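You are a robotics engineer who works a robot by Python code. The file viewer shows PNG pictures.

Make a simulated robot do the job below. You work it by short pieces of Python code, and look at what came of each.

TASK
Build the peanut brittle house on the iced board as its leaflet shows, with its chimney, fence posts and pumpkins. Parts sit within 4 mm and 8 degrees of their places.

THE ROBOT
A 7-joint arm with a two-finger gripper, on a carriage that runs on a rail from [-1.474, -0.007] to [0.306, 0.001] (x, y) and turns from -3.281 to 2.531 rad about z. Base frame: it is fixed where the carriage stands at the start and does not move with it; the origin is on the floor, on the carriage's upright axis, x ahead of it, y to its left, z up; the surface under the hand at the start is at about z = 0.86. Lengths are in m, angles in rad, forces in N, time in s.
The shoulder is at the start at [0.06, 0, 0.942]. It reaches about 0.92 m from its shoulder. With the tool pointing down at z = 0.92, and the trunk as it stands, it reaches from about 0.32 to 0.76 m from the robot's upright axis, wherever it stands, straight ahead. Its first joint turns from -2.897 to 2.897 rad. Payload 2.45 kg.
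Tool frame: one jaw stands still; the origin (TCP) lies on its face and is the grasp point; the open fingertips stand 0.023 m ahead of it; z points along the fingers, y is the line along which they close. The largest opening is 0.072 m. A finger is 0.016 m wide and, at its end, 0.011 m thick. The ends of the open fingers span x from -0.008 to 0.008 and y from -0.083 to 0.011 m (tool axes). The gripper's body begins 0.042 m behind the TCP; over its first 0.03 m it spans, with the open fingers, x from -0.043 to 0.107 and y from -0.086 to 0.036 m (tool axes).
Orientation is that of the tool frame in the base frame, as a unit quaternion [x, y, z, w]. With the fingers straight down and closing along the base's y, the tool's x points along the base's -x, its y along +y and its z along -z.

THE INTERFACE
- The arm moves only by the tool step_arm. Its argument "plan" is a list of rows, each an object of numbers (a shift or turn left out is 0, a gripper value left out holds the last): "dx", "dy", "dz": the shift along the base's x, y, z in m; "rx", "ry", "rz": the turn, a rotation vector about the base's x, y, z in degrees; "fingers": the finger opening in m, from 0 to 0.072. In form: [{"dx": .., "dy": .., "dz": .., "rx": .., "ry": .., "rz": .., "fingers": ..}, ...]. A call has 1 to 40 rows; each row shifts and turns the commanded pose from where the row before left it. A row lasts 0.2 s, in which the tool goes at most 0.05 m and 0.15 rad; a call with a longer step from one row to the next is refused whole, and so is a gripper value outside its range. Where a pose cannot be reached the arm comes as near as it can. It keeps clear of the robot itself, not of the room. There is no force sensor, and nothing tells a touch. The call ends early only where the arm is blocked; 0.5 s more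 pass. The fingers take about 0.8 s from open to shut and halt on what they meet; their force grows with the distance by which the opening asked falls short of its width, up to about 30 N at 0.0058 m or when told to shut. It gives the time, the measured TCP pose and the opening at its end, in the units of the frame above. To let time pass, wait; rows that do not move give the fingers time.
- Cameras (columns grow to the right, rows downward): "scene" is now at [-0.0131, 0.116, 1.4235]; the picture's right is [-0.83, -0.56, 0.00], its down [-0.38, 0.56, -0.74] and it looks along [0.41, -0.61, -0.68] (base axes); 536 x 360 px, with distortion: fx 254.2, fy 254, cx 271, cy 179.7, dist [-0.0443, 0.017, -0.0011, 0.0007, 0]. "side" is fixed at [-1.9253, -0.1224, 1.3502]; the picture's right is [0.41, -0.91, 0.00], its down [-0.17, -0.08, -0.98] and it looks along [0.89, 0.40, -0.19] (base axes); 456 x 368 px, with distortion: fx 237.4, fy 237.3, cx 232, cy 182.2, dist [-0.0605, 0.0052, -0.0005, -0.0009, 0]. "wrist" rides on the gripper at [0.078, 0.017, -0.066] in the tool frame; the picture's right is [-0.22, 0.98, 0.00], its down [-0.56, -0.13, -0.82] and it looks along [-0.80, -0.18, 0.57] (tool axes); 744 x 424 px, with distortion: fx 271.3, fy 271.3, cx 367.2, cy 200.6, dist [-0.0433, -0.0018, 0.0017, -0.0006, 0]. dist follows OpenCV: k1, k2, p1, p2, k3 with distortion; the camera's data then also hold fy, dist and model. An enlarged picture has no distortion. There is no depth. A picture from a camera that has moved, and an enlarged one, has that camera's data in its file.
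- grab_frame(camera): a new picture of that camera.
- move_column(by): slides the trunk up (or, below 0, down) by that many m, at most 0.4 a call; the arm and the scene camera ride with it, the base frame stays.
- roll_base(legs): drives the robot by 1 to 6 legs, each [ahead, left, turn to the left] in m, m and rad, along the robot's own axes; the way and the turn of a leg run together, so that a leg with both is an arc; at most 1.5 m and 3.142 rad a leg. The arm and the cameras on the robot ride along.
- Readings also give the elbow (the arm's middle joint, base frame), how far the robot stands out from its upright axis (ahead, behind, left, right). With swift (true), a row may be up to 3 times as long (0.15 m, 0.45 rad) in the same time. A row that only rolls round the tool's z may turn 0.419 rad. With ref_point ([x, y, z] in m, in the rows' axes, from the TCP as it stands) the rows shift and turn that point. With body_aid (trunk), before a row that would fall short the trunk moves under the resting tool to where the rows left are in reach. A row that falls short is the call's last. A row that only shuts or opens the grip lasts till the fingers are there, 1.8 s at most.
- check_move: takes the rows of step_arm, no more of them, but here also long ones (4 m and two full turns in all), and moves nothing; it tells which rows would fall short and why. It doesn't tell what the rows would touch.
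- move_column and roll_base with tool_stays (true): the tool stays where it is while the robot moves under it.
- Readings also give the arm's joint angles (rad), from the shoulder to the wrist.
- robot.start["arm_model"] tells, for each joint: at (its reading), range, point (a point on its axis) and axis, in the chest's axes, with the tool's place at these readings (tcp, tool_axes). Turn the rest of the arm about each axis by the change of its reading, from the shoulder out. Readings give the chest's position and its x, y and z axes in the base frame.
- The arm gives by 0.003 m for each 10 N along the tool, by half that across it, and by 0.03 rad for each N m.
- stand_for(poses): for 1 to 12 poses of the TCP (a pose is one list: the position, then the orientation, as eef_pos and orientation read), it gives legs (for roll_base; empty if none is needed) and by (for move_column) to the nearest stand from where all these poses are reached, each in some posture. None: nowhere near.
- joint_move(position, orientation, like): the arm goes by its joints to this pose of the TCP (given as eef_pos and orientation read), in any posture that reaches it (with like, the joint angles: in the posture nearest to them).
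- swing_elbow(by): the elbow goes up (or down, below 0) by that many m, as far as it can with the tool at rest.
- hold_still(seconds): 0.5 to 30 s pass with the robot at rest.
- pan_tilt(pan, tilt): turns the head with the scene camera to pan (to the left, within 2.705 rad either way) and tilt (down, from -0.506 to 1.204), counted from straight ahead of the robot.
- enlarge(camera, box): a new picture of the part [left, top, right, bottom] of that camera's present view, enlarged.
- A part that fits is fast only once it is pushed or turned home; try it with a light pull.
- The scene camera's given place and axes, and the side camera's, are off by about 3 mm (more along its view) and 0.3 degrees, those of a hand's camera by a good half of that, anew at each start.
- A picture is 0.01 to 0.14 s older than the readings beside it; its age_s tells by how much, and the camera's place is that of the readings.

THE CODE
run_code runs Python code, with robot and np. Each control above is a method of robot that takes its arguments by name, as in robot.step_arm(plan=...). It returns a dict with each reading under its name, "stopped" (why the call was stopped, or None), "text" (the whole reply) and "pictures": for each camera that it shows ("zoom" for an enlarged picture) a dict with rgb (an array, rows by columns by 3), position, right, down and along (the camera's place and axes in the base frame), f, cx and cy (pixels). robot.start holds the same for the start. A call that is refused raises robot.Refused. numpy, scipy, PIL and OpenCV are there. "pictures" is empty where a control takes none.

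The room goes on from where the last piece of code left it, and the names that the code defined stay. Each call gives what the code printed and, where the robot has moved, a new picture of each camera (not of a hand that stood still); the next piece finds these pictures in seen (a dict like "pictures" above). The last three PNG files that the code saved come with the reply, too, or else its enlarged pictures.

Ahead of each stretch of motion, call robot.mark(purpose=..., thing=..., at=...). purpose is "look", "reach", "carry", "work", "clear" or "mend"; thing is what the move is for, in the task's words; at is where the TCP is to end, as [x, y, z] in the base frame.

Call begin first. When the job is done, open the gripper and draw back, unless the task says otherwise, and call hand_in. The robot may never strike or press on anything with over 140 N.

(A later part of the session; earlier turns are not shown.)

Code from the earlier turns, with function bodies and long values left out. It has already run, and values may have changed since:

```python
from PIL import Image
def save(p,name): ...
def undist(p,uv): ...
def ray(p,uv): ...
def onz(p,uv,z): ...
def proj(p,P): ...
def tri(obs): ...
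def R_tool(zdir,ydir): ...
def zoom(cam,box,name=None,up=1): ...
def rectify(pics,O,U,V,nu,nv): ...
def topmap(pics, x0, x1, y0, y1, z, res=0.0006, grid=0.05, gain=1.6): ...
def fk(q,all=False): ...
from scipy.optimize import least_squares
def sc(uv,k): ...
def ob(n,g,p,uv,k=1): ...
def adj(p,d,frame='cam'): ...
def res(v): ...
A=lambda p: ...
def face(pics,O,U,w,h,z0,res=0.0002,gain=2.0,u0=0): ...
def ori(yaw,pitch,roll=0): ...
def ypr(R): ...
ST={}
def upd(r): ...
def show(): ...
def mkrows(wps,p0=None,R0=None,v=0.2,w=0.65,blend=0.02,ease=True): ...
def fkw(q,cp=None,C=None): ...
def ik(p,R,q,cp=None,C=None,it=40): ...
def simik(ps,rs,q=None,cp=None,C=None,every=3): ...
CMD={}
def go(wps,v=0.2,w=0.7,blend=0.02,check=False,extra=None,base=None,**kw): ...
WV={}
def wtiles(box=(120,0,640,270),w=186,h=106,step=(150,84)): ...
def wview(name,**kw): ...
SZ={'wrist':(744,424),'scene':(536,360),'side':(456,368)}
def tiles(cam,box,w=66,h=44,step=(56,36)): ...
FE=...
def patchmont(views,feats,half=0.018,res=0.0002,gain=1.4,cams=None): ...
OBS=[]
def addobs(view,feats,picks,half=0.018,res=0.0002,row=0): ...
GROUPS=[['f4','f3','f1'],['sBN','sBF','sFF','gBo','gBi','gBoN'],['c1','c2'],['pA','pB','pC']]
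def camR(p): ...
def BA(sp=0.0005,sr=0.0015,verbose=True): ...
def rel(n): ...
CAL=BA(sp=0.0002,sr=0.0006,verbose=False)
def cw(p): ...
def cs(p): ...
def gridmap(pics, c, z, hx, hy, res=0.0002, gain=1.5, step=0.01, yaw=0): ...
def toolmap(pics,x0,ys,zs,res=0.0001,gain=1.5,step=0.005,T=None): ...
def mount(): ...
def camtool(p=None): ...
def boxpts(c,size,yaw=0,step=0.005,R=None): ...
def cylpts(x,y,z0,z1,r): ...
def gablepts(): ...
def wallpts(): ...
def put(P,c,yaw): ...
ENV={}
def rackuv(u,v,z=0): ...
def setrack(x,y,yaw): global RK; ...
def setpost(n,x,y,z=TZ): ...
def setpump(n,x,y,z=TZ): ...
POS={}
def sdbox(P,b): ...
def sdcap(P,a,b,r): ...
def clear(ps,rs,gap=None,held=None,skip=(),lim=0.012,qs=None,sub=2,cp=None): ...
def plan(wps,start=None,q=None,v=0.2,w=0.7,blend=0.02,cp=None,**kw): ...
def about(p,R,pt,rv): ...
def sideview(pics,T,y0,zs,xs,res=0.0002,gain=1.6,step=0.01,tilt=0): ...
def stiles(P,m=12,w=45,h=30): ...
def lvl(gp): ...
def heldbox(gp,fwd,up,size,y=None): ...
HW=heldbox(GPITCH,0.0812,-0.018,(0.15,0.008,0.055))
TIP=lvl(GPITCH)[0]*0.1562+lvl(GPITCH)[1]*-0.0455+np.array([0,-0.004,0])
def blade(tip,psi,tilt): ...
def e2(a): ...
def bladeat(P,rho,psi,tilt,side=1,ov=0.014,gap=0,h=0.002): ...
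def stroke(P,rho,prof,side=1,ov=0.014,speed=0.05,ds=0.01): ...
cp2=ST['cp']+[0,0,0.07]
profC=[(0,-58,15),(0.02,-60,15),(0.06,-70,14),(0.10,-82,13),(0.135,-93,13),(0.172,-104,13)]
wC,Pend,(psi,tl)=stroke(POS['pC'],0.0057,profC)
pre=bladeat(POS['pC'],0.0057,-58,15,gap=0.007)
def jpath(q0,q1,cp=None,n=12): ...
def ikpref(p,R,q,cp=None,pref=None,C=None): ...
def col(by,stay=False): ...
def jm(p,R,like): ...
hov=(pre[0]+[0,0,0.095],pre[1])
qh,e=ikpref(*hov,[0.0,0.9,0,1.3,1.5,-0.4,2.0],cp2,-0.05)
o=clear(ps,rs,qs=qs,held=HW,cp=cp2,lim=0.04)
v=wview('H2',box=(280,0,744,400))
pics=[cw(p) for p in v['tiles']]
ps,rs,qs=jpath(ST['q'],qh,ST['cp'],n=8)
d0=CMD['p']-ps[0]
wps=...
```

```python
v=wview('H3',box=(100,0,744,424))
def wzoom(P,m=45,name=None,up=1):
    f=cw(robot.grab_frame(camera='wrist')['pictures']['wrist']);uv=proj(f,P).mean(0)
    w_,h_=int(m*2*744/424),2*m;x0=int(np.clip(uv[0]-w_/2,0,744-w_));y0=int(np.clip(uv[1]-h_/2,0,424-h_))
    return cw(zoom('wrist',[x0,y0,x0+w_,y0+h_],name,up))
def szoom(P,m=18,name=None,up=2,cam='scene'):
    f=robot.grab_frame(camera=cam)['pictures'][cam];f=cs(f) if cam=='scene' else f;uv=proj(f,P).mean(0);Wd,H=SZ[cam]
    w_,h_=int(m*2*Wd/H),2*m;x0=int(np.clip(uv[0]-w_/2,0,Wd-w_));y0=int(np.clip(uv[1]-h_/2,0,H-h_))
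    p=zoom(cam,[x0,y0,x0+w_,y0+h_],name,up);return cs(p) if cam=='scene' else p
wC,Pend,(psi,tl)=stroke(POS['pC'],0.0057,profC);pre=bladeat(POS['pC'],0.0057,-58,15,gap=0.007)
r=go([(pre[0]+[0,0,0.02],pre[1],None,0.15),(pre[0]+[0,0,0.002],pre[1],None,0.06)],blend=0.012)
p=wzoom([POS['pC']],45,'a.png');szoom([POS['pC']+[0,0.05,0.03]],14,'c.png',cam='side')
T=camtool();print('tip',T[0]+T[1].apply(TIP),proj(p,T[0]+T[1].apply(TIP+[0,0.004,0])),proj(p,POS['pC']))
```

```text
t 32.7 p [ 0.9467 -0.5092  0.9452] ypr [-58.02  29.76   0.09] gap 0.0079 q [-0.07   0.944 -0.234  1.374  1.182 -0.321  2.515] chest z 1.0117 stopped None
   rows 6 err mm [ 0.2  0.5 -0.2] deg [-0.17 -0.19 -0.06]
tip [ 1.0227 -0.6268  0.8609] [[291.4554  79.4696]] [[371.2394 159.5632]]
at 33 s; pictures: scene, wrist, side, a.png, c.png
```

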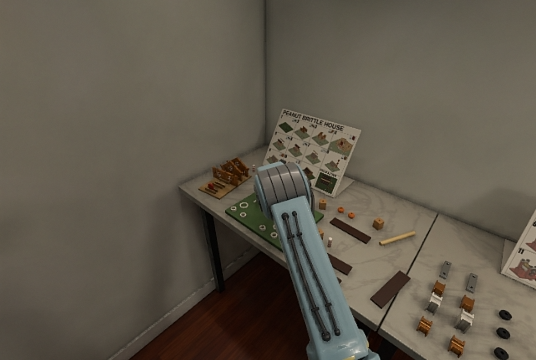

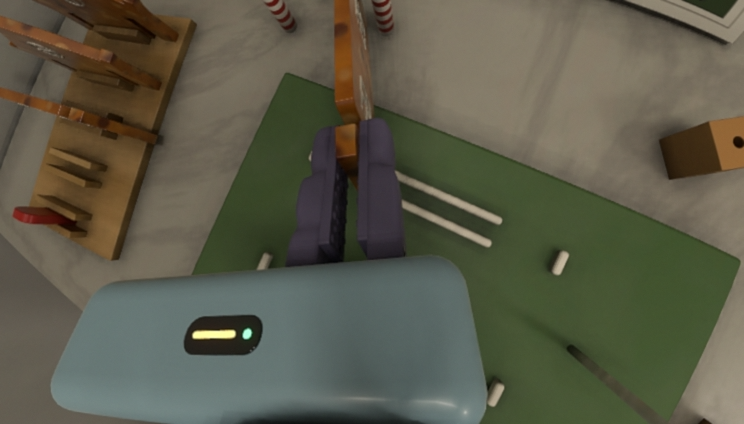

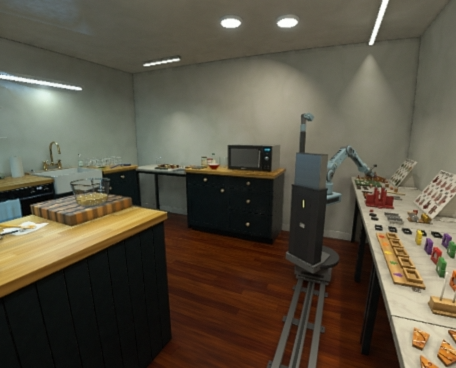

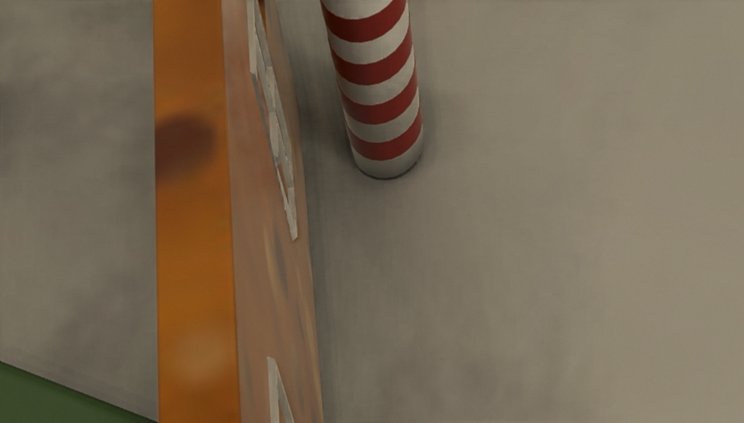

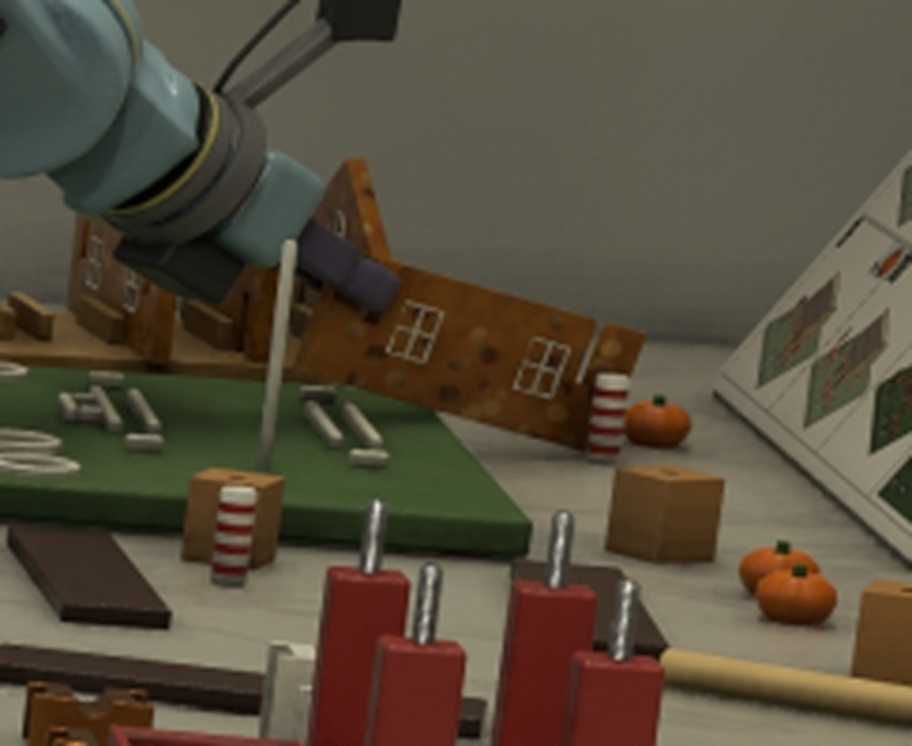

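```python
v=wview('H4',box=(200,0,744,424))
for f,x in CAL['X'].items(): FE[f]=list(x)
FE['sFN']=[0.843,-0.436,0.881];FE['gBiN']=[0.881,-0.509,0.881];FE['p1']=[0.782,-0.391,0.878]
fa=['sBN','sBF','sFN','gBoN','gBiN','stick','p1'];fb=['c1','c2','pA','pB','pC','gBo','gBi']
Image.fromarray(patchmont(['L1','H2','H3','H4'],fa)).save('a.png')
Image.fromarray(patchmont(['H1','H2','H3','H4'],fb)).save('b.png')
```

```text
at 33 s; pictures: a.png, b.png
```

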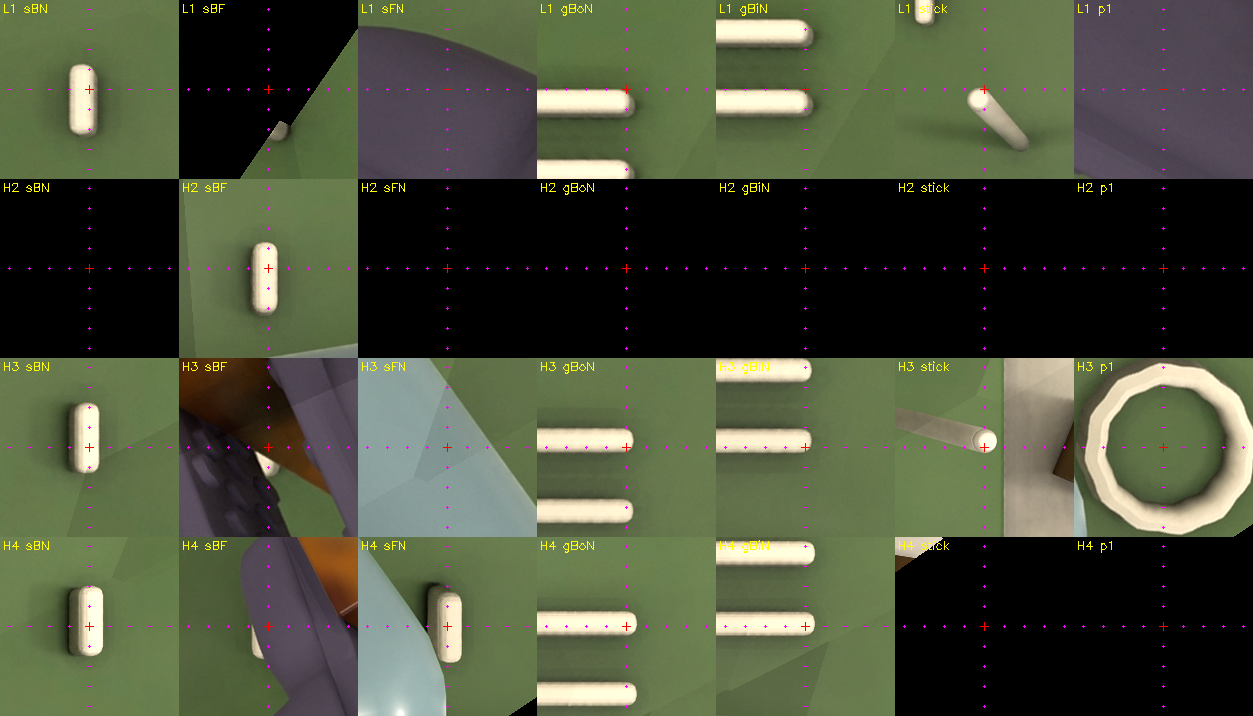

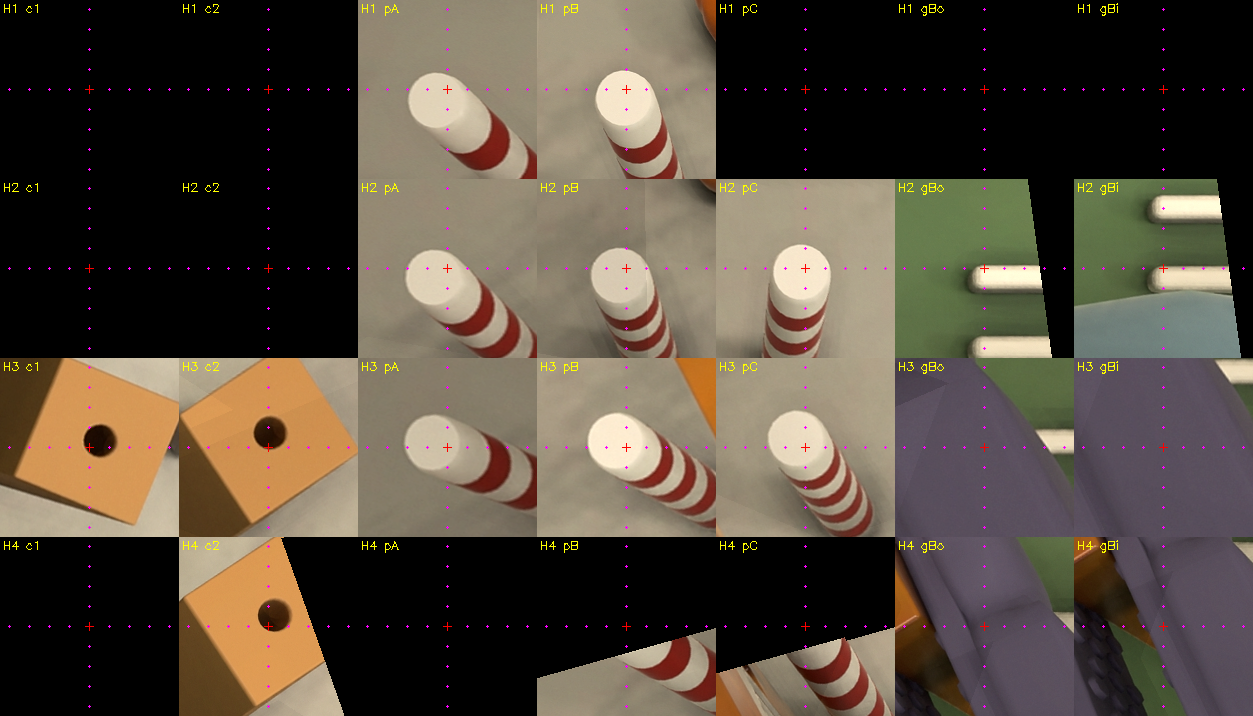

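```python
addobs('L1',fa,dict(gBiN=(799,101)),row=0)
addobs('H2',fa,dict(sBF=(266,277)),row=1)
addobs('H3',fa,dict(sBN=(87,438),gBoN=(622,440),gBiN=(800,440),stick=(986,440)),row=2)
addobs('H4',fa,dict(sBN=(91,621),sFN=(450,628),gBoN=(625,623),gBiN=(804,623)),row=3)
addobs('H1',fb,dict(pA=(436,100),pB=(624,98)),row=0)
addobs('H2',fb,dict(pA=(433,277),pB=(619,275),pC=(802,272),gBo=(983,277),gBi=(1163,278)),row=1)
addobs('H3',fb,dict(c1=(100,440),c2=(270,432),pA=(432,442),pB=(615,440),pC=(796,438)),row=2)
addobs('H4',fb,dict(c2=(274,615)),row=3)
GROUPS[1]+=['sFN','gBiN']
CAL=BA(sp=0.0007,sr=0.0015)
MT,MR,sd,n=mount();print(MT,sd,n)
for n in ('W1','L1','L2','G1','G1b','H1','H2','H3','H4'):
    v=WV[n];T=camtool(v['full']);dv=CAL['dv'].get(n)
    print(n,'cam-eef',((T[0]-v['p'])*1000).round(1),np.degrees((T[1]*v['R'].inv()).as_rotvec()).round(2),'fit', None if dv is None else ((camR(v['full'])@dv[:3])*1000).round(1),None if dv is None else np.degrees(camR(v['full'])@dv[3:]).round(2))
```

```text
cost 34.586532619158625 n 67
dW [ 1.9037  1.8039 -0.5865  1.7601 -0.6978  1.0824] sd [0.523  0.5561 0.968  1.095  1.1624 1.7966]
dS [-0.062  -2.767  -3.0005  5.0721 -0.2222 -3.0124]
H1 [ 0.61 -0.41 -0.14  0.15  0.59  0.04]
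H2 [ 0.18  0.54 -0.02 -0.61  0.08  0.32]
H3 [-0.04  0.96  0.46 -0.56 -0.89 -0.59]
H4 [-0.52 -0.15  0.01  0.09 -0.26 -0.4 ]
L1 [ 0.7  -0.14 -0.55  0.16  1.41 -0.64]
L2 [-0.6  -0.07 -0.15  0.37 -0.52  1.29]
S1 [-0.   -0.15 -0.16  0.46 -0.02 -0.27]
W1 [ 0.03 -0.38  0.28  0.84 -0.6   0.25]
c1 [ 0.7073 -0.4536  0.8929] [0.6 0.5 1. ]
c2 [ 0.7887 -0.61    0.8929] [0.7 0.6 1. ]
f1 [ 0.8153 -0.3455  0.8851] [0.6 0.5 1. ]
f3 [ 0.9707 -0.3457  0.8851] [0.7 0.5 1. ]
f4 [ 1.0258 -0.3458  0.8851] [0.8 0.5 1. ]
gBi [ 0.96   -0.5089  0.8827] [0.7 0.5 1. ]
gBiN [ 0.88   -0.5089  0.8826] [0.6 0.5 1. ]
gBo [ 0.96   -0.523   0.8827] [0.7 0.5 1. ]
gBoN [ 0.8801 -0.5229  0.8826] [0.6 0.5 1. ]
p3 [ 1.0162 -0.391   0.8795] [0.9 0.5 1.2]
pA [ 1.1936 -0.621   0.8968] [1.2 0.9 1.1]
pB [ 1.0767 -0.6027  0.8968] [0.9 0.7 1.1]
pC [ 1.0003 -0.6234  0.8969] [0.8 0.7 1.1]
sBF [ 0.9983 -0.5159  0.8827] [0.7 0.5 1. ]
sBN [ 0.8416 -0.5157  0.8826] [0.6 0.5 1. ]
sFF [ 0.9985 -0.4359  0.8826] [0.8 0.5 1. ]
sFN [ 0.8417 -0.4357  0.8826] [0.7 0.6 1. ]
stick [ 0.8149 -0.4757  0.9719] [0.6 0.5 1. ]
[ 0.0782  0.0176 -0.0663] [0.001  0.001  0.0004] 10
W1 cam-eef [-1.5 -0.3  0.3] [-0.01 -0.03 -0.01] fit [ 0.   0.  -0.5] [ 0.    0.05 -0.04]
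L1 cam-eef [-0.4  0.5 -0.8] [ 0.05 -0.04 -0.13] fit [-0.2 -0.8  0.4] [-0.08  0.02  0.04]
L2 cam-eef [-1.3 -1.4 -1.2] [-0.    0.05 -0.13] fit [0.1 0.5 0.3] [ 0.05 -0.02 -0.06]
G1 cam-eef [-0.2  1.6 -0.5] [0.01 0.06 0.07] fit None None
G1b cam-eef [-0.  -0.7  0. ] [-0.02  0.08  0.1 ] fit None None
H1 cam-eef [-0.3  0.9 -0. ] [-0.02 -0.1  -0.04] fit [ 0.4 -0.6  0.1] [-0.03 -0.01 -0.02]
H2 cam-eef [1.1 0.2 0.1] [-0.04 -0.08 -0.  ] fit [-0.5 -0.2 -0.2] [-0.    0.04 -0.01]
H3 cam-eef [-0.4 -0.4  0.1] [-0.13  0.01 -0.09] fit [-0.3  0.9 -0.5] [ 0.04 -0.03  0.04]
H4 cam-eef [-1.4 -0.9 -0.8] [-0.08 -0.08  0.07] fit [0.5 0.1 0.1] [-0.   -0.02  0.02]
at 33 s; pictures: none, as the robot has not moved
```

```python
ims=[]
for n,pics in (('W1',[WV['W1']['full']]),('L1',WV['L1']['tiles']),('L2',WV['L2']['tiles'])):
    T=camtool(WV[n]['full']);ims.append(toolmap(pics,0.008,(-0.085,0.02),(0.0,0.03),T=T,gain=2.2))
Image.fromarray(np.vstack(ims)).save('a.png')
```

```text
at 33 s; pictures: a.png
```

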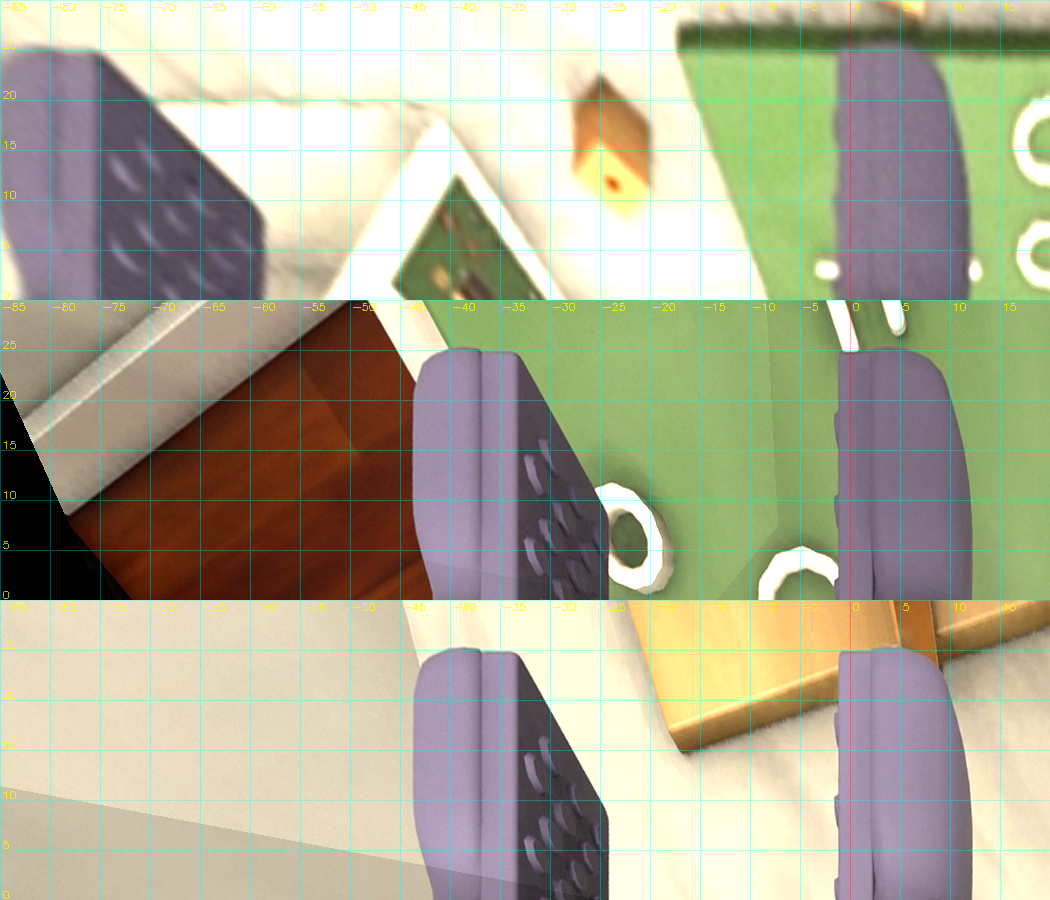

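```python
TOOLOBS=[((0.008,-0.00115,0.0248),(0.0078,0.00075,0.023)),((0.008,-0.0331,0.0248),(0.0078,-0.03105,0.023)),((0.008,-0.075,0.0248),(0.0078,-0.07275,0.023))]
def BA(sp=0.0007,sr=0.0012,verbose=True):
    views=sorted({o[0] for o in OBS});fs=sorted({o[1] for o in OBS});nv=len(views)
    cam={v:WV[v]['tiles'][0] for v in views};dirs=[];M=MR.as_matrix()
    tc=dict(position=MT,right=M[:,0],down=M[:,1],along=M[:,2])
    for v,f,P in OBS:
        d=camR(cam[v]).T@(P-cam[v]['position']);dirs.append(d/np.linalg.norm(d))
    def res(x):
        dW,dS=x[:6],x[6:12];dv=x[12:12+6*nv].reshape(-1,6);X=dict(zip(fs,x[12+6*nv:].reshape(-1,3)));out=[]
        cc={v:adj(cam[v],(dS if v[0]=='S' else dW)+dv[i]) for i,v in enumerate(views)};RR={v:camR(cc[v]).T for v in views}
        for (v,f,P),d in zip(OBS,dirs):
            e=RR[v]@(X[f]-cc[v]['position']); out+=list(np.cross(e,d)/(0.00015+0.0003*np.linalg.norm(e)))
        t2=adj(tc,dW)
        for a,b in TOOLOBS:
            d=M.T@(np.array(a)-MT);d/=np.linalg.norm(d);out+=list(np.cross(camR(t2).T@(np.array(b)-t2['position']),d)/0.0004)
        for g in GROUPS:
            g=[f for f in g if f in X]
            for f in g[1:]: out.append((X[f][2]-X[g[0]][2])/0.0002)
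        for f in fs: out.append((X[f][2]-FE[f][2])/0.02)
        out+=list(dW/np.r_[[.0016]*3,[.003]*3])+list(dS/np.r_[[.003]*3,[.005]*3])+list((dv/np.r_[[sp]*3,[sr]*3]).ravel())
        return np.array(out)
    s=least_squares(res,np.r_[np.zeros(12+6*nv),np.array([FE[f] for f in fs]).ravel()],x_scale=0.001)
    x=s.x;sd=np.sqrt(np.diag(np.linalg.inv(s.jac.T@s.jac)))
    out=dict(dW=x[:6],dS=x[6:12],dv=dict(zip(views,x[12:12+6*nv].reshape(-1,6))),X=dict(zip(fs,x[12+6*nv:].reshape(-1,3))))
    if verbose:
        print('cost',2*s.cost,'n',len(OBS));print('dW',x[:6]*1000,'sd',sd[:6]*1000);print('dS',x[6:12]*1000)
        for i,f in enumerate(fs): print(f,out['X'][f],(sd[12+6*nv+3*i:15+6*nv+3*i]*1000).round(1))
    return out
CAL=BA()
p=wzoom([POS['pC']],45);print(proj(p,[*CAL['X']['pC'][:2],0.858]),proj(p,[*CAL['X']['pC'][:2],0.860]))
# heights of table and board from vertical posts / board corner seen in two views
ims=[gridmap([cw(p) for p in WV[n]['tiles']],c,z,0.03,0.03,res=0.0002) for c,z in (((0.752,-0.558),0.876),((1.045,-0.558),0.876)) for n in (('L1','H3','H4') if c[0]<1 else ('L2','H2','H4'))]
Image.fromarray(np.vstack([np.hstack(ims[:3]),np.hstack(ims[3:])])).save('a.png')
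ims=[gridmap([cw(p) for p in WV[n]['tiles']],CAL['X']['pB'],0.859,0.03,0.03,res=0.0002) for n in ('L2','H1','H2','H3')]
Image.fromarray(np.hstack(ims)).save('b.png')
```

```text
cost 36.73343458441592 n 67
dW [ 1.9518  1.5225 -0.6469  1.7706 -0.8548  1.3335] sd [0.3003 0.2998 0.6551 0.9934 1.0155 1.5552]
dS [-0.1003 -2.8518 -3.2307  5.2087 -0.2358 -2.8505]
c1 [ 0.7074 -0.4537  0.8928] [0.5 0.5 0.8]
c2 [ 0.7888 -0.6101  0.8928] [0.6 0.5 0.8]
f1 [ 0.8155 -0.3455  0.885 ] [0.5 0.5 0.8]
f3 [ 0.9709 -0.3458  0.885 ] [0.6 0.4 0.8]
f4 [ 1.026  -0.3459  0.885 ] [0.6 0.4 0.8]
gBi [ 0.9602 -0.5091  0.8826] [0.5 0.4 0.8]
gBiN [ 0.8801 -0.5091  0.8825] [0.5 0.4 0.8]
gBo [ 0.9602 -0.5231  0.8826] [0.6 0.4 0.8]
gBoN [ 0.8802 -0.5231  0.8825] [0.5 0.4 0.8]
p3 [ 1.0165 -0.3911  0.8795] [0.8 0.4 1. ]
pA [ 1.194  -0.6213  0.8967] [1.  0.7 0.9]
pB [ 1.077  -0.6029  0.8967] [0.7 0.5 0.9]
pC [ 1.0005 -0.6236  0.8968] [0.6 0.5 0.9]
sBF [ 0.9985 -0.5161  0.8826] [0.6 0.4 0.8]
sBN [ 0.8417 -0.5158  0.8826] [0.5 0.4 0.8]
sFF [ 0.9987 -0.436   0.8825] [0.6 0.4 0.8]
sFN [ 0.8418 -0.4358  0.8826] [0.6 0.6 0.8]
stick [ 0.8151 -0.4758  0.9719] [0.5 0.4 0.8]
[[383.6186 150.6805]] [[382.1241 142.1393]]
at 33 s; pictures: a.png, b.png
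```

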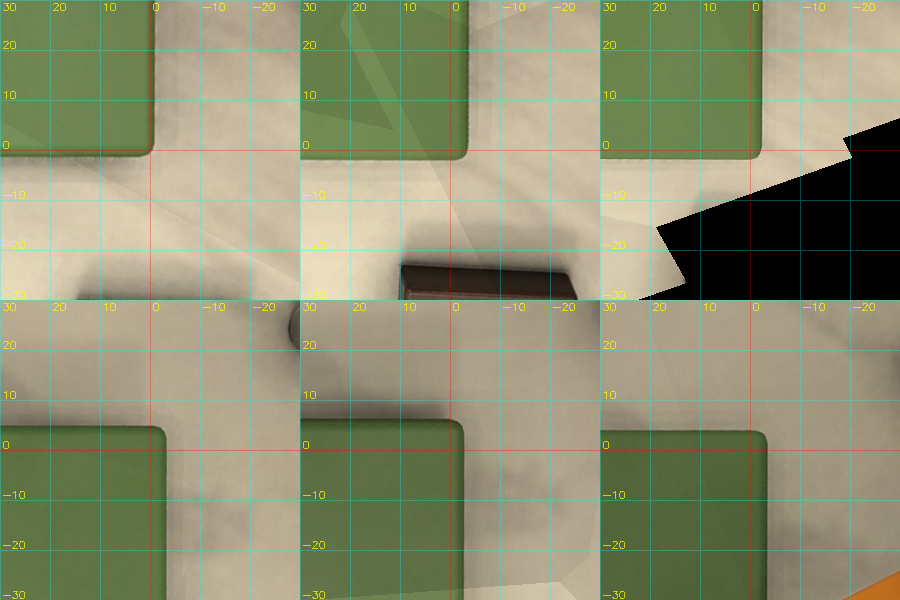

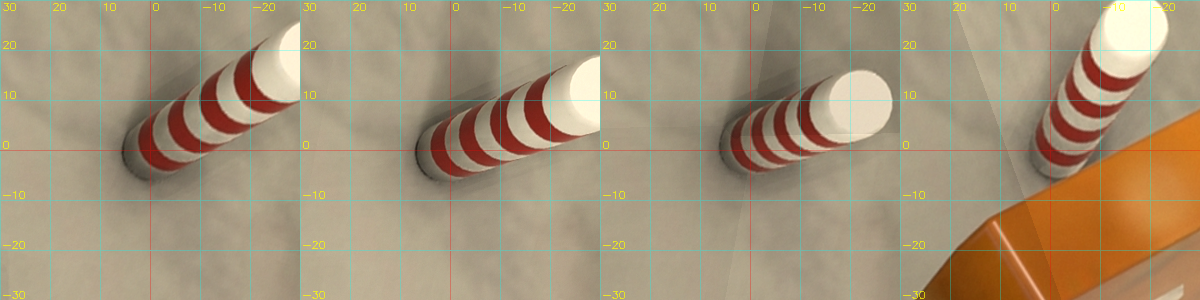

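```python
for n in ENV: ENV[n]=ENV[n]+[0,0,0.0017]
TZ=0.8587;BZ=0.8756;RZ=0.8656
ENV['stick']=cylpts(0.8151,-0.4758,BZ,0.972,0.0025);ENV['board']=boxpts([0.899,-0.4415,BZ-0.0085],(0.296,0.238,0.017),0,0.007)
setpost('pA',1.194,-0.6213,TZ);setpost('pB',1.077,-0.6029,TZ);setpost('pC',1.0005,-0.6236,TZ)
Image.fromarray(np.hstack([gridmap([cw(p) for p in WV[n]['tiles']],(1.056,-0.646),TZ+0.010,0.03,0.03,res=0.0002) for n in ('L2','H1','H2')])).save('b.png')
wC,Pend,(psi,tl)=stroke(POS['pC'],0.0057,profC,speed=0.045);print(Pend)
wC[0]=wC[0][:3]+(0.02,)
plan(wC,held=HW,blend=0.012,skip=('pC',),lim=0.02)
r=go(wC[:7],blend=0.012)
p=wzoom([POS['pC']+[-0.05,-0.03,0]],45,'a.png');szoom([POS['pC']+[-0.05,0.02,0.03]],14,'c.png',cam='side')
```

```text
[ 0.8369 -0.6565  0.    ]
18 rows
   clearances mm: {'held/table': (np.float64(2.0), 6), 'held/board': (np.float64(5.4), 1), 'held/icing': (np.float64(9.3), 1), 'held/leaflet': (np.float64(12.1), 14)} | ik err 0.0 min q4 1.14 q6 -1.06 q end [-0.12  1.07 -0.31  1.14  2.37 -1.06  2.25]
t 34.8 p [ 0.9102 -0.5294  0.9431] ypr [-69.43  29.11   0.17] gap 0.0079 q [-0.122  0.956 -0.353  1.395  1.501 -0.393  2.414] chest z 1.0116 stopped None
   rows 9 err mm [-0.2  0.1  0.3] deg [ 0.09 -0.12 -0.17]
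at 35 s; pictures: scene, wrist, side, b.png, a.png, c.png
```

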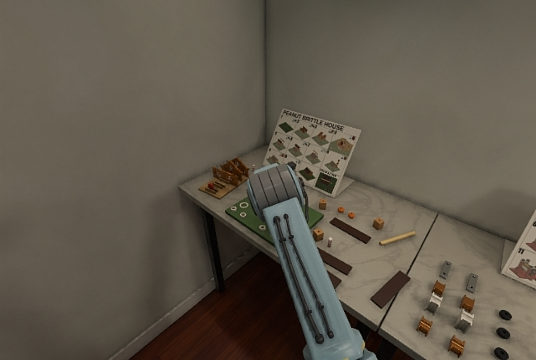

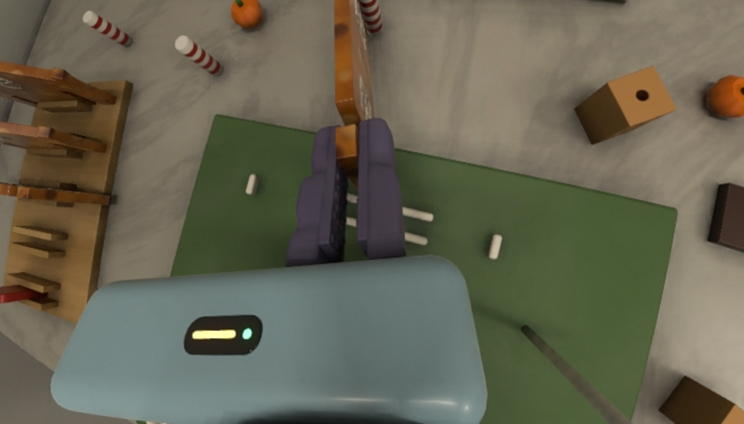

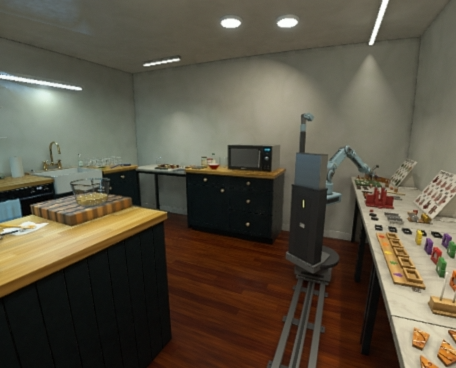

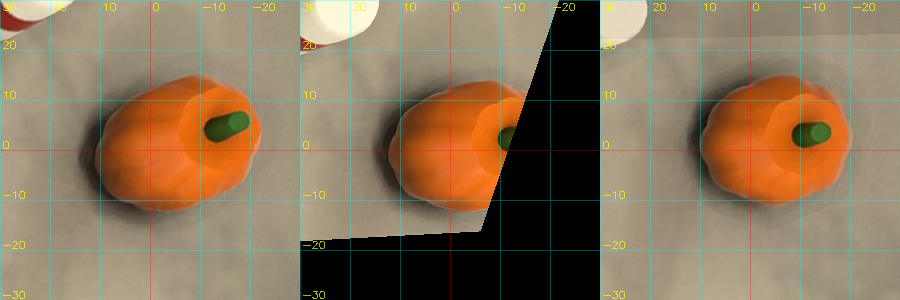

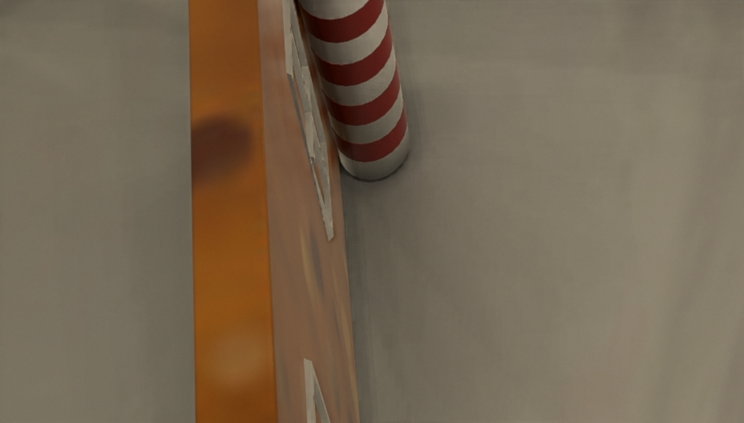

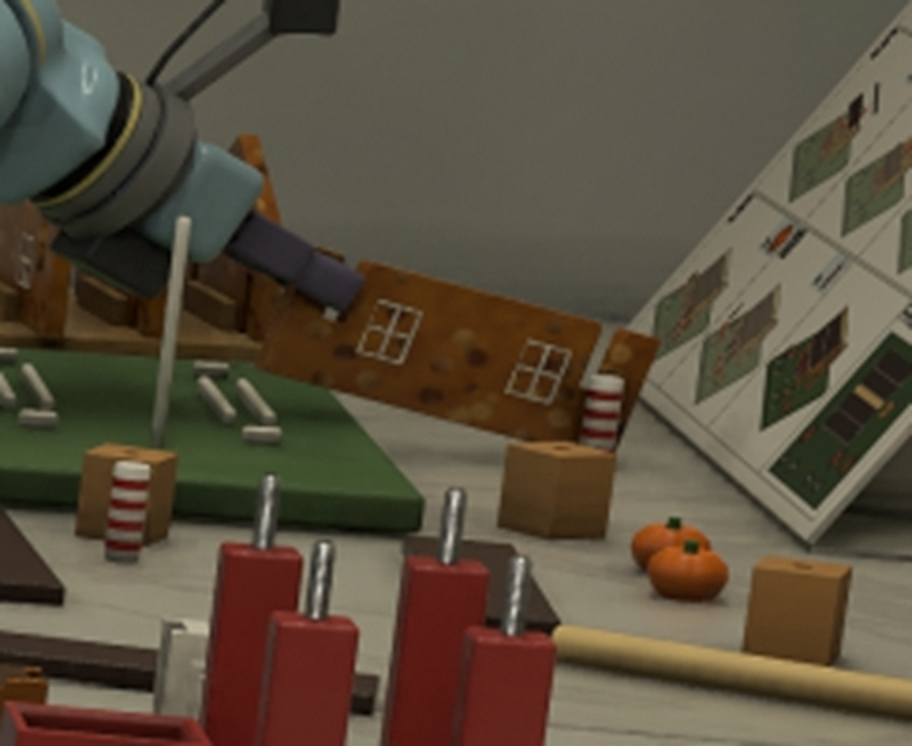

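```python
setpump('kP',1.0575,-0.647,TZ)
endC=Pend.copy()
profP=[(0,-70,13),(0.02,-76,13),(0.05,-84,13),(0.08,-90,13),(0.14,-90,13),(0.178,-94,13)]
wP,endP,_=stroke(POS['kP'],0.0123,profP,ov=0.012,speed=0.05);print(endP)
preP=bladeat(POS['kP'],0.0123,-69,13,gap=0.004,ov=0.012)
back=bladeat(endC,0.0057,-102,13,gap=0.02,h=0.005)
tr=[back+(None,0.08),blade([0.95,-0.66,TZ+0.035],-88,13)+(None,),blade([1.03,-0.66,TZ+0.048],-77,13)+(None,),(preP[0]+[0,0,0.046],preP[1],None),(preP[0]+[0,0,0.02],preP[1],None,0.1),(preP[0],preP[1],None,0.06)]
s,q=plan(wC[7:],held=HW,blend=0.012,skip=('pC',),lim=0.02)
setpost('pC',*endC[:2],TZ)
s,q=plan(tr,start=s,q=q,held=HW,blend=0.01,lim=0.02)
s,q=plan(wP,start=s,q=q,held=HW,blend=0.012,skip=('kP',),lim=0.02)
r=go(wC[7:],blend=0.012)
p=wzoom([endC],45,'a.png')
```

```text
[ 0.8809 -0.6583  0.    ]
12 rows
   clearances mm: {'held/table': (np.float64(2.0), 2), 'held/board': (np.float64(10.9), 1), 'held/icing': (np.float64(12.2), 5), 'held/leaflet': (np.float64(12.2), 8)} | ik err 0.0 min q4 1.14 q6 -1.07 q end [-0.12  1.06 -0.3   1.14  2.37 -1.07  2.26]
10 rows
   clearances mm: {'held/pC': (np.float64(0.2), 0), 'held/table': (np.float64(2.0), 0), 'held/pB': (np.float64(4.1), 10), 'held/kP': (np.float64(4.4), 9), 'held/board': (np.float64(7.2), 10), 'held/icing': (np.float64(12.9), 0), 'held/leaflet': (np.float64(14.7), 1)} | ik err 0.0 min q4 0.8 q6 -1.07 q end [-0.07  1.19 -0.11  0.81  2.11 -0.68  1.79]
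17 rows
   clearances mm: {'held/table': (np.float64(2.0), 0), 'held/pB': (np.float64(4.1), 0), 'held/board': (np.float64(7.2), 0), 'held/icing': (np.float64(11.5), 16), 'held/leaflet': (np.float64(16.6), 15)} | ik err 0.0 min q4 0.6 q6 -1.12 q end [-0.11  1.05 -0.25  1.16  2.2  -0.93  2.22]
t 37.4 p [ 0.8733 -0.5322  0.9408] ypr [-104.14   27.91    0.28] gap 0.0079 q [-0.117  1.065 -0.291  1.138  2.365 -1.073  2.264] chest z 1.0116 stopped None
   rows 12 err mm [-0.1  1.5  0.6] deg [-0.15 -0.21 -0.27]
at 37 s; pictures: scene, wrist, side, a.png
```

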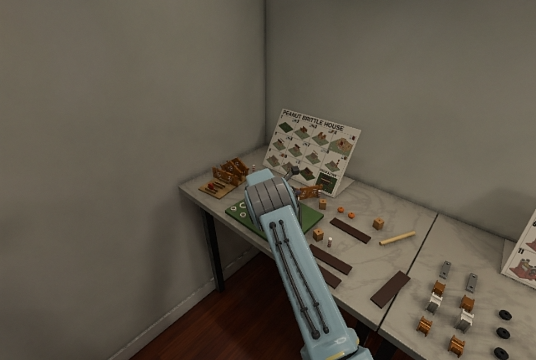

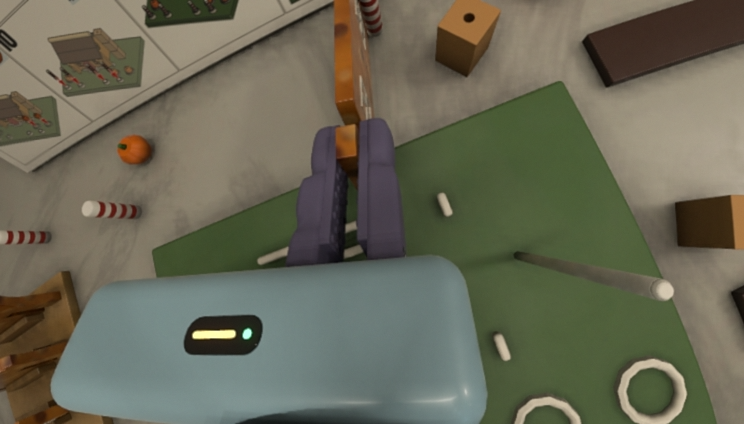

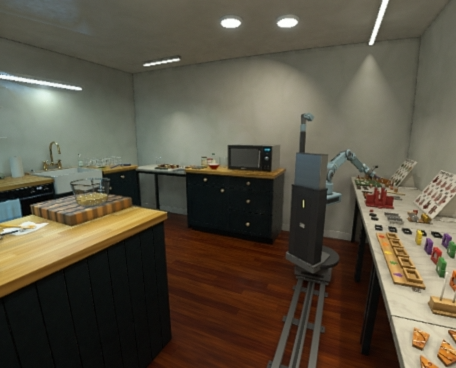

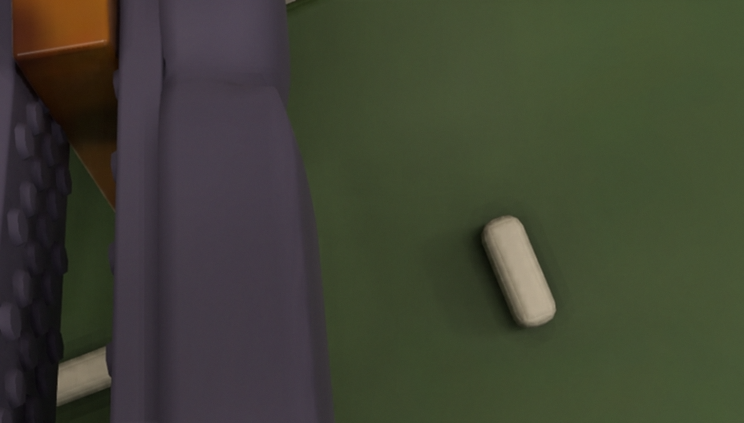

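```python
profP=[(0,-66,13),(0.015,-74,13),(0.045,-84,13),(0.075,-90,13),(0.14,-90,13),(0.178,-94,13)]
wP,endP,_=stroke(POS['kP'],0.0123,profP,ov=0.012,speed=0.05);print(endP)
preP=bladeat(POS['kP'],0.0123,-65,13,gap=0.0045,ov=0.012)
tr=[back+(None,0.06),blade([0.95,-0.66,TZ+0.035],-88,13)+(None,),blade([1.03,-0.66,TZ+0.048],-75,13)+(None,),(preP[0]+[0,0,0.046],preP[1],None),(preP[0]+[0,0,0.032],preP[1],None,0.08)]
s,q=plan(tr,held=HW,blend=0.01,lim=0.02)
s,q=plan([preP+(None,0.06)],start=s,q=q,held=HW,blend=0.01,lim=0.02)
robot.mark(purpose='work',thing='pumpkin beyond reach, pushed nearer with the held wall',at=[float(x) for x in wP[-1][0]])
r=go(tr,blend=0.01)
def wt(box): return [cw(p) for p in wtiles(box)]
def campose_map(P,z,hx=0.03,hy=0.03,res=0.0002,yaw=0,gain=1.5):
    f=cw(robot.grab_frame(camera='wrist')['pictures']['wrist'])
    c=np.array([[P[0]+a*max(hx,hy),P[1]+b*max(hx,hy),z] for a in (-1,1) for b in (-1,1)]);uv=proj(f,c)
    box=(max(0,uv[:,0].min()-4),max(0,uv[:,1].min()-4),min(744,uv[:,0].max()+4),min(424,uv[:,1].max()+4))
    return gridmap(wt(box),P,z,hx,hy,res=res,yaw=yaw,gain=gain)
p=wzoom([POS['kP']],60,'a.png');szoom([POS['pC']+[0.1,0.02,0.03]],14,'c.png',cam='side')
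T=camtool();tip=T[0]+T[1].apply(TIP);print('tip',tip,'cmd',CMD['p']+CMD['R'].apply(TIP))
Image.fromarray(campose_map(POS['kP'],TZ+0.01,0.05,0.05)).save('b.png')
```

```text
[ 0.8811 -0.658   0.    ]
9 rows
   clearances mm: {'held/pC': (np.float64(0.2), 0), 'held/table': (np.float64(2.0), 0), 'held/pB': (np.float64(8.2), 9), 'held/board': (np.float64(11.3), 0), 'held/icing': (np.float64(12.9), 0), 'held/leaflet': (np.float64(13.6), 2), 'held/kP': (np.float64(18.8), 9)} | ik err 0.0 min q4 0.91 q6 -1.07 q end [-0.05  1.1  -0.1   0.91  2.04 -0.58  1.75]
5 rows
   clearances mm: {'held/table': (np.float64(2.0), 5), 'held/kP': (np.float64(4.8), 4), 'held/pB': (np.float64(5.8), 5), 'held/board': (np.float64(7.2), 5), 'held/icing': (np.float64(17.9), 5)} | ik err 0.0 min q4 0.91 q6 -0.58 q end [-0.07  1.15 -0.15  0.92  1.99 -0.54  1.84]
t 39.6 p [ 1.0185 -0.5227  0.9735] ypr [-65.13  28.12  -0.09] gap 0.0079 q [-0.044  1.105 -0.089  0.902  2.047 -0.588  1.738] chest z 1.0117 stopped None
   rows 9 err mm [ 0.7 -0.6  1.3] deg [ 0.07  0.12 -0.09]
tip [ 1.0805 -0.6493  0.8932] cmd [ 1.0814 -0.6491  0.8927]
at 40 s; pictures: scene, wrist, side, a.png, c.png, b.png
```

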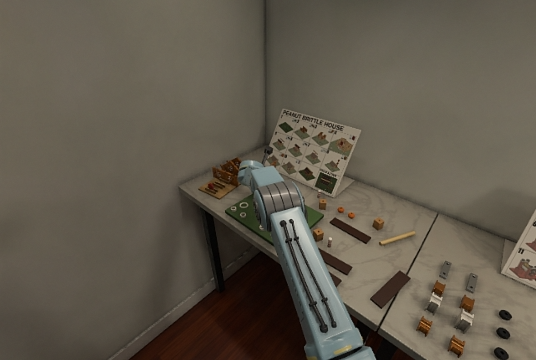

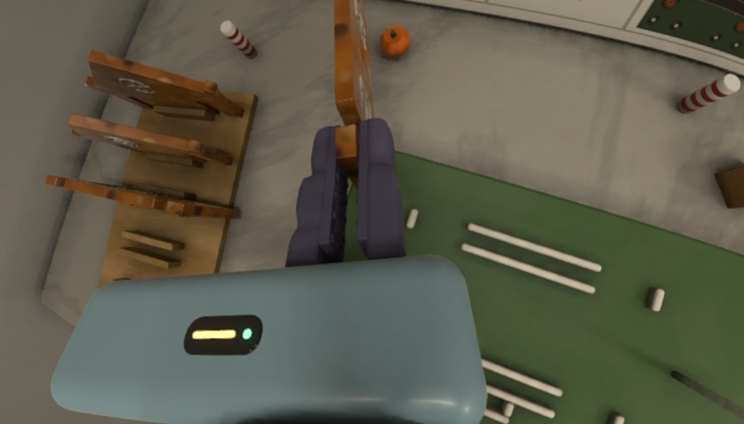

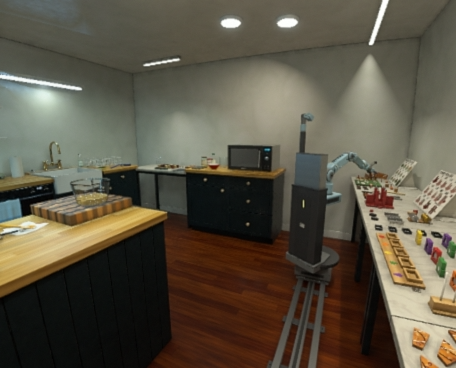

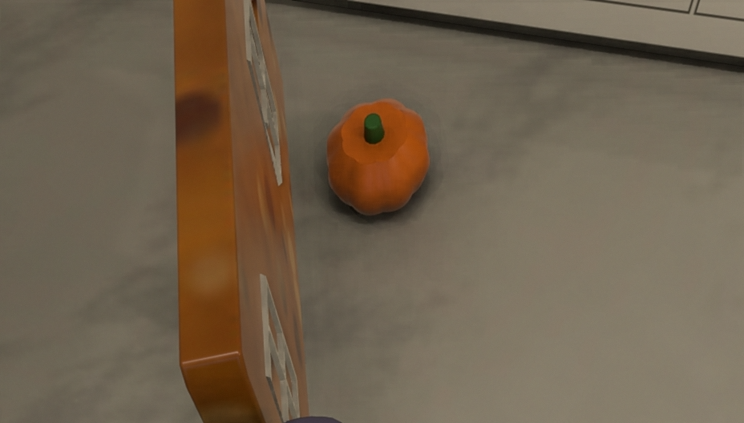

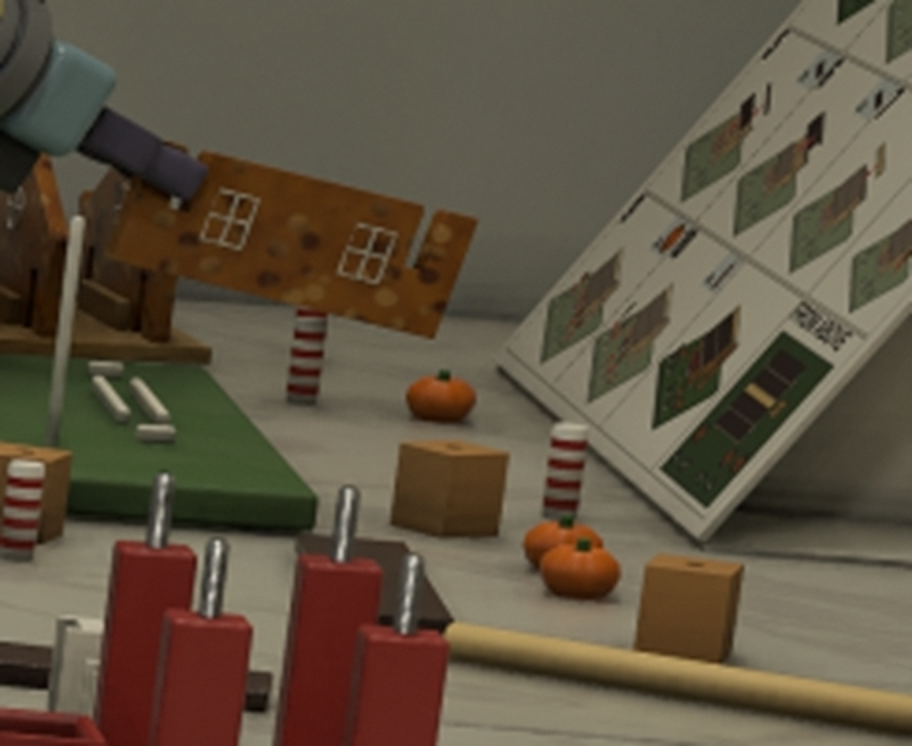

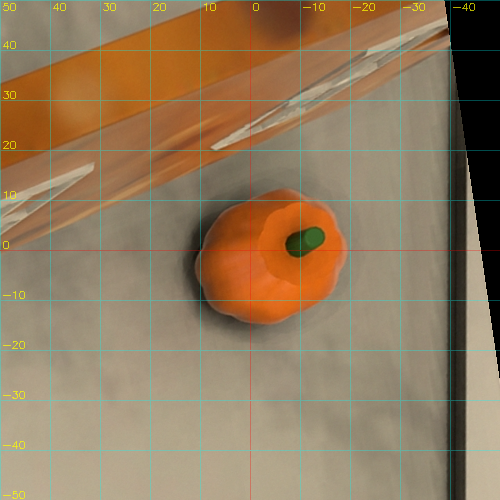

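```python
wP[0]=wP[0][:3]+(0.025,)
r=go([preP+(None,0.06)]+wP,blend=0.01)
p=wzoom([endP+[0,0,TZ]],45,'a.png');szoom([POS['pC']+[0.1,0.02,0.03]],14,'c.png',cam='side')
Image.fromarray(campose_map(endP+[-0.02,0,0],TZ+0.0,0.05,0.04)).save('b.png')
```

```text
t 44.4 p [ 0.9014 -0.5288  0.9398] ypr [-93.96  27.66   0.2 ] gap 0.0079 q [-0.119  1.052 -0.264  1.164  2.199 -0.922  2.224] chest z 1.0122 stopped None
   rows 21 err mm [-1.   0.4 -0.4] deg [-0.35 -0.16 -0.06]
at 44 s; pictures: scene, wrist, side, a.png, c.png, b.png
```

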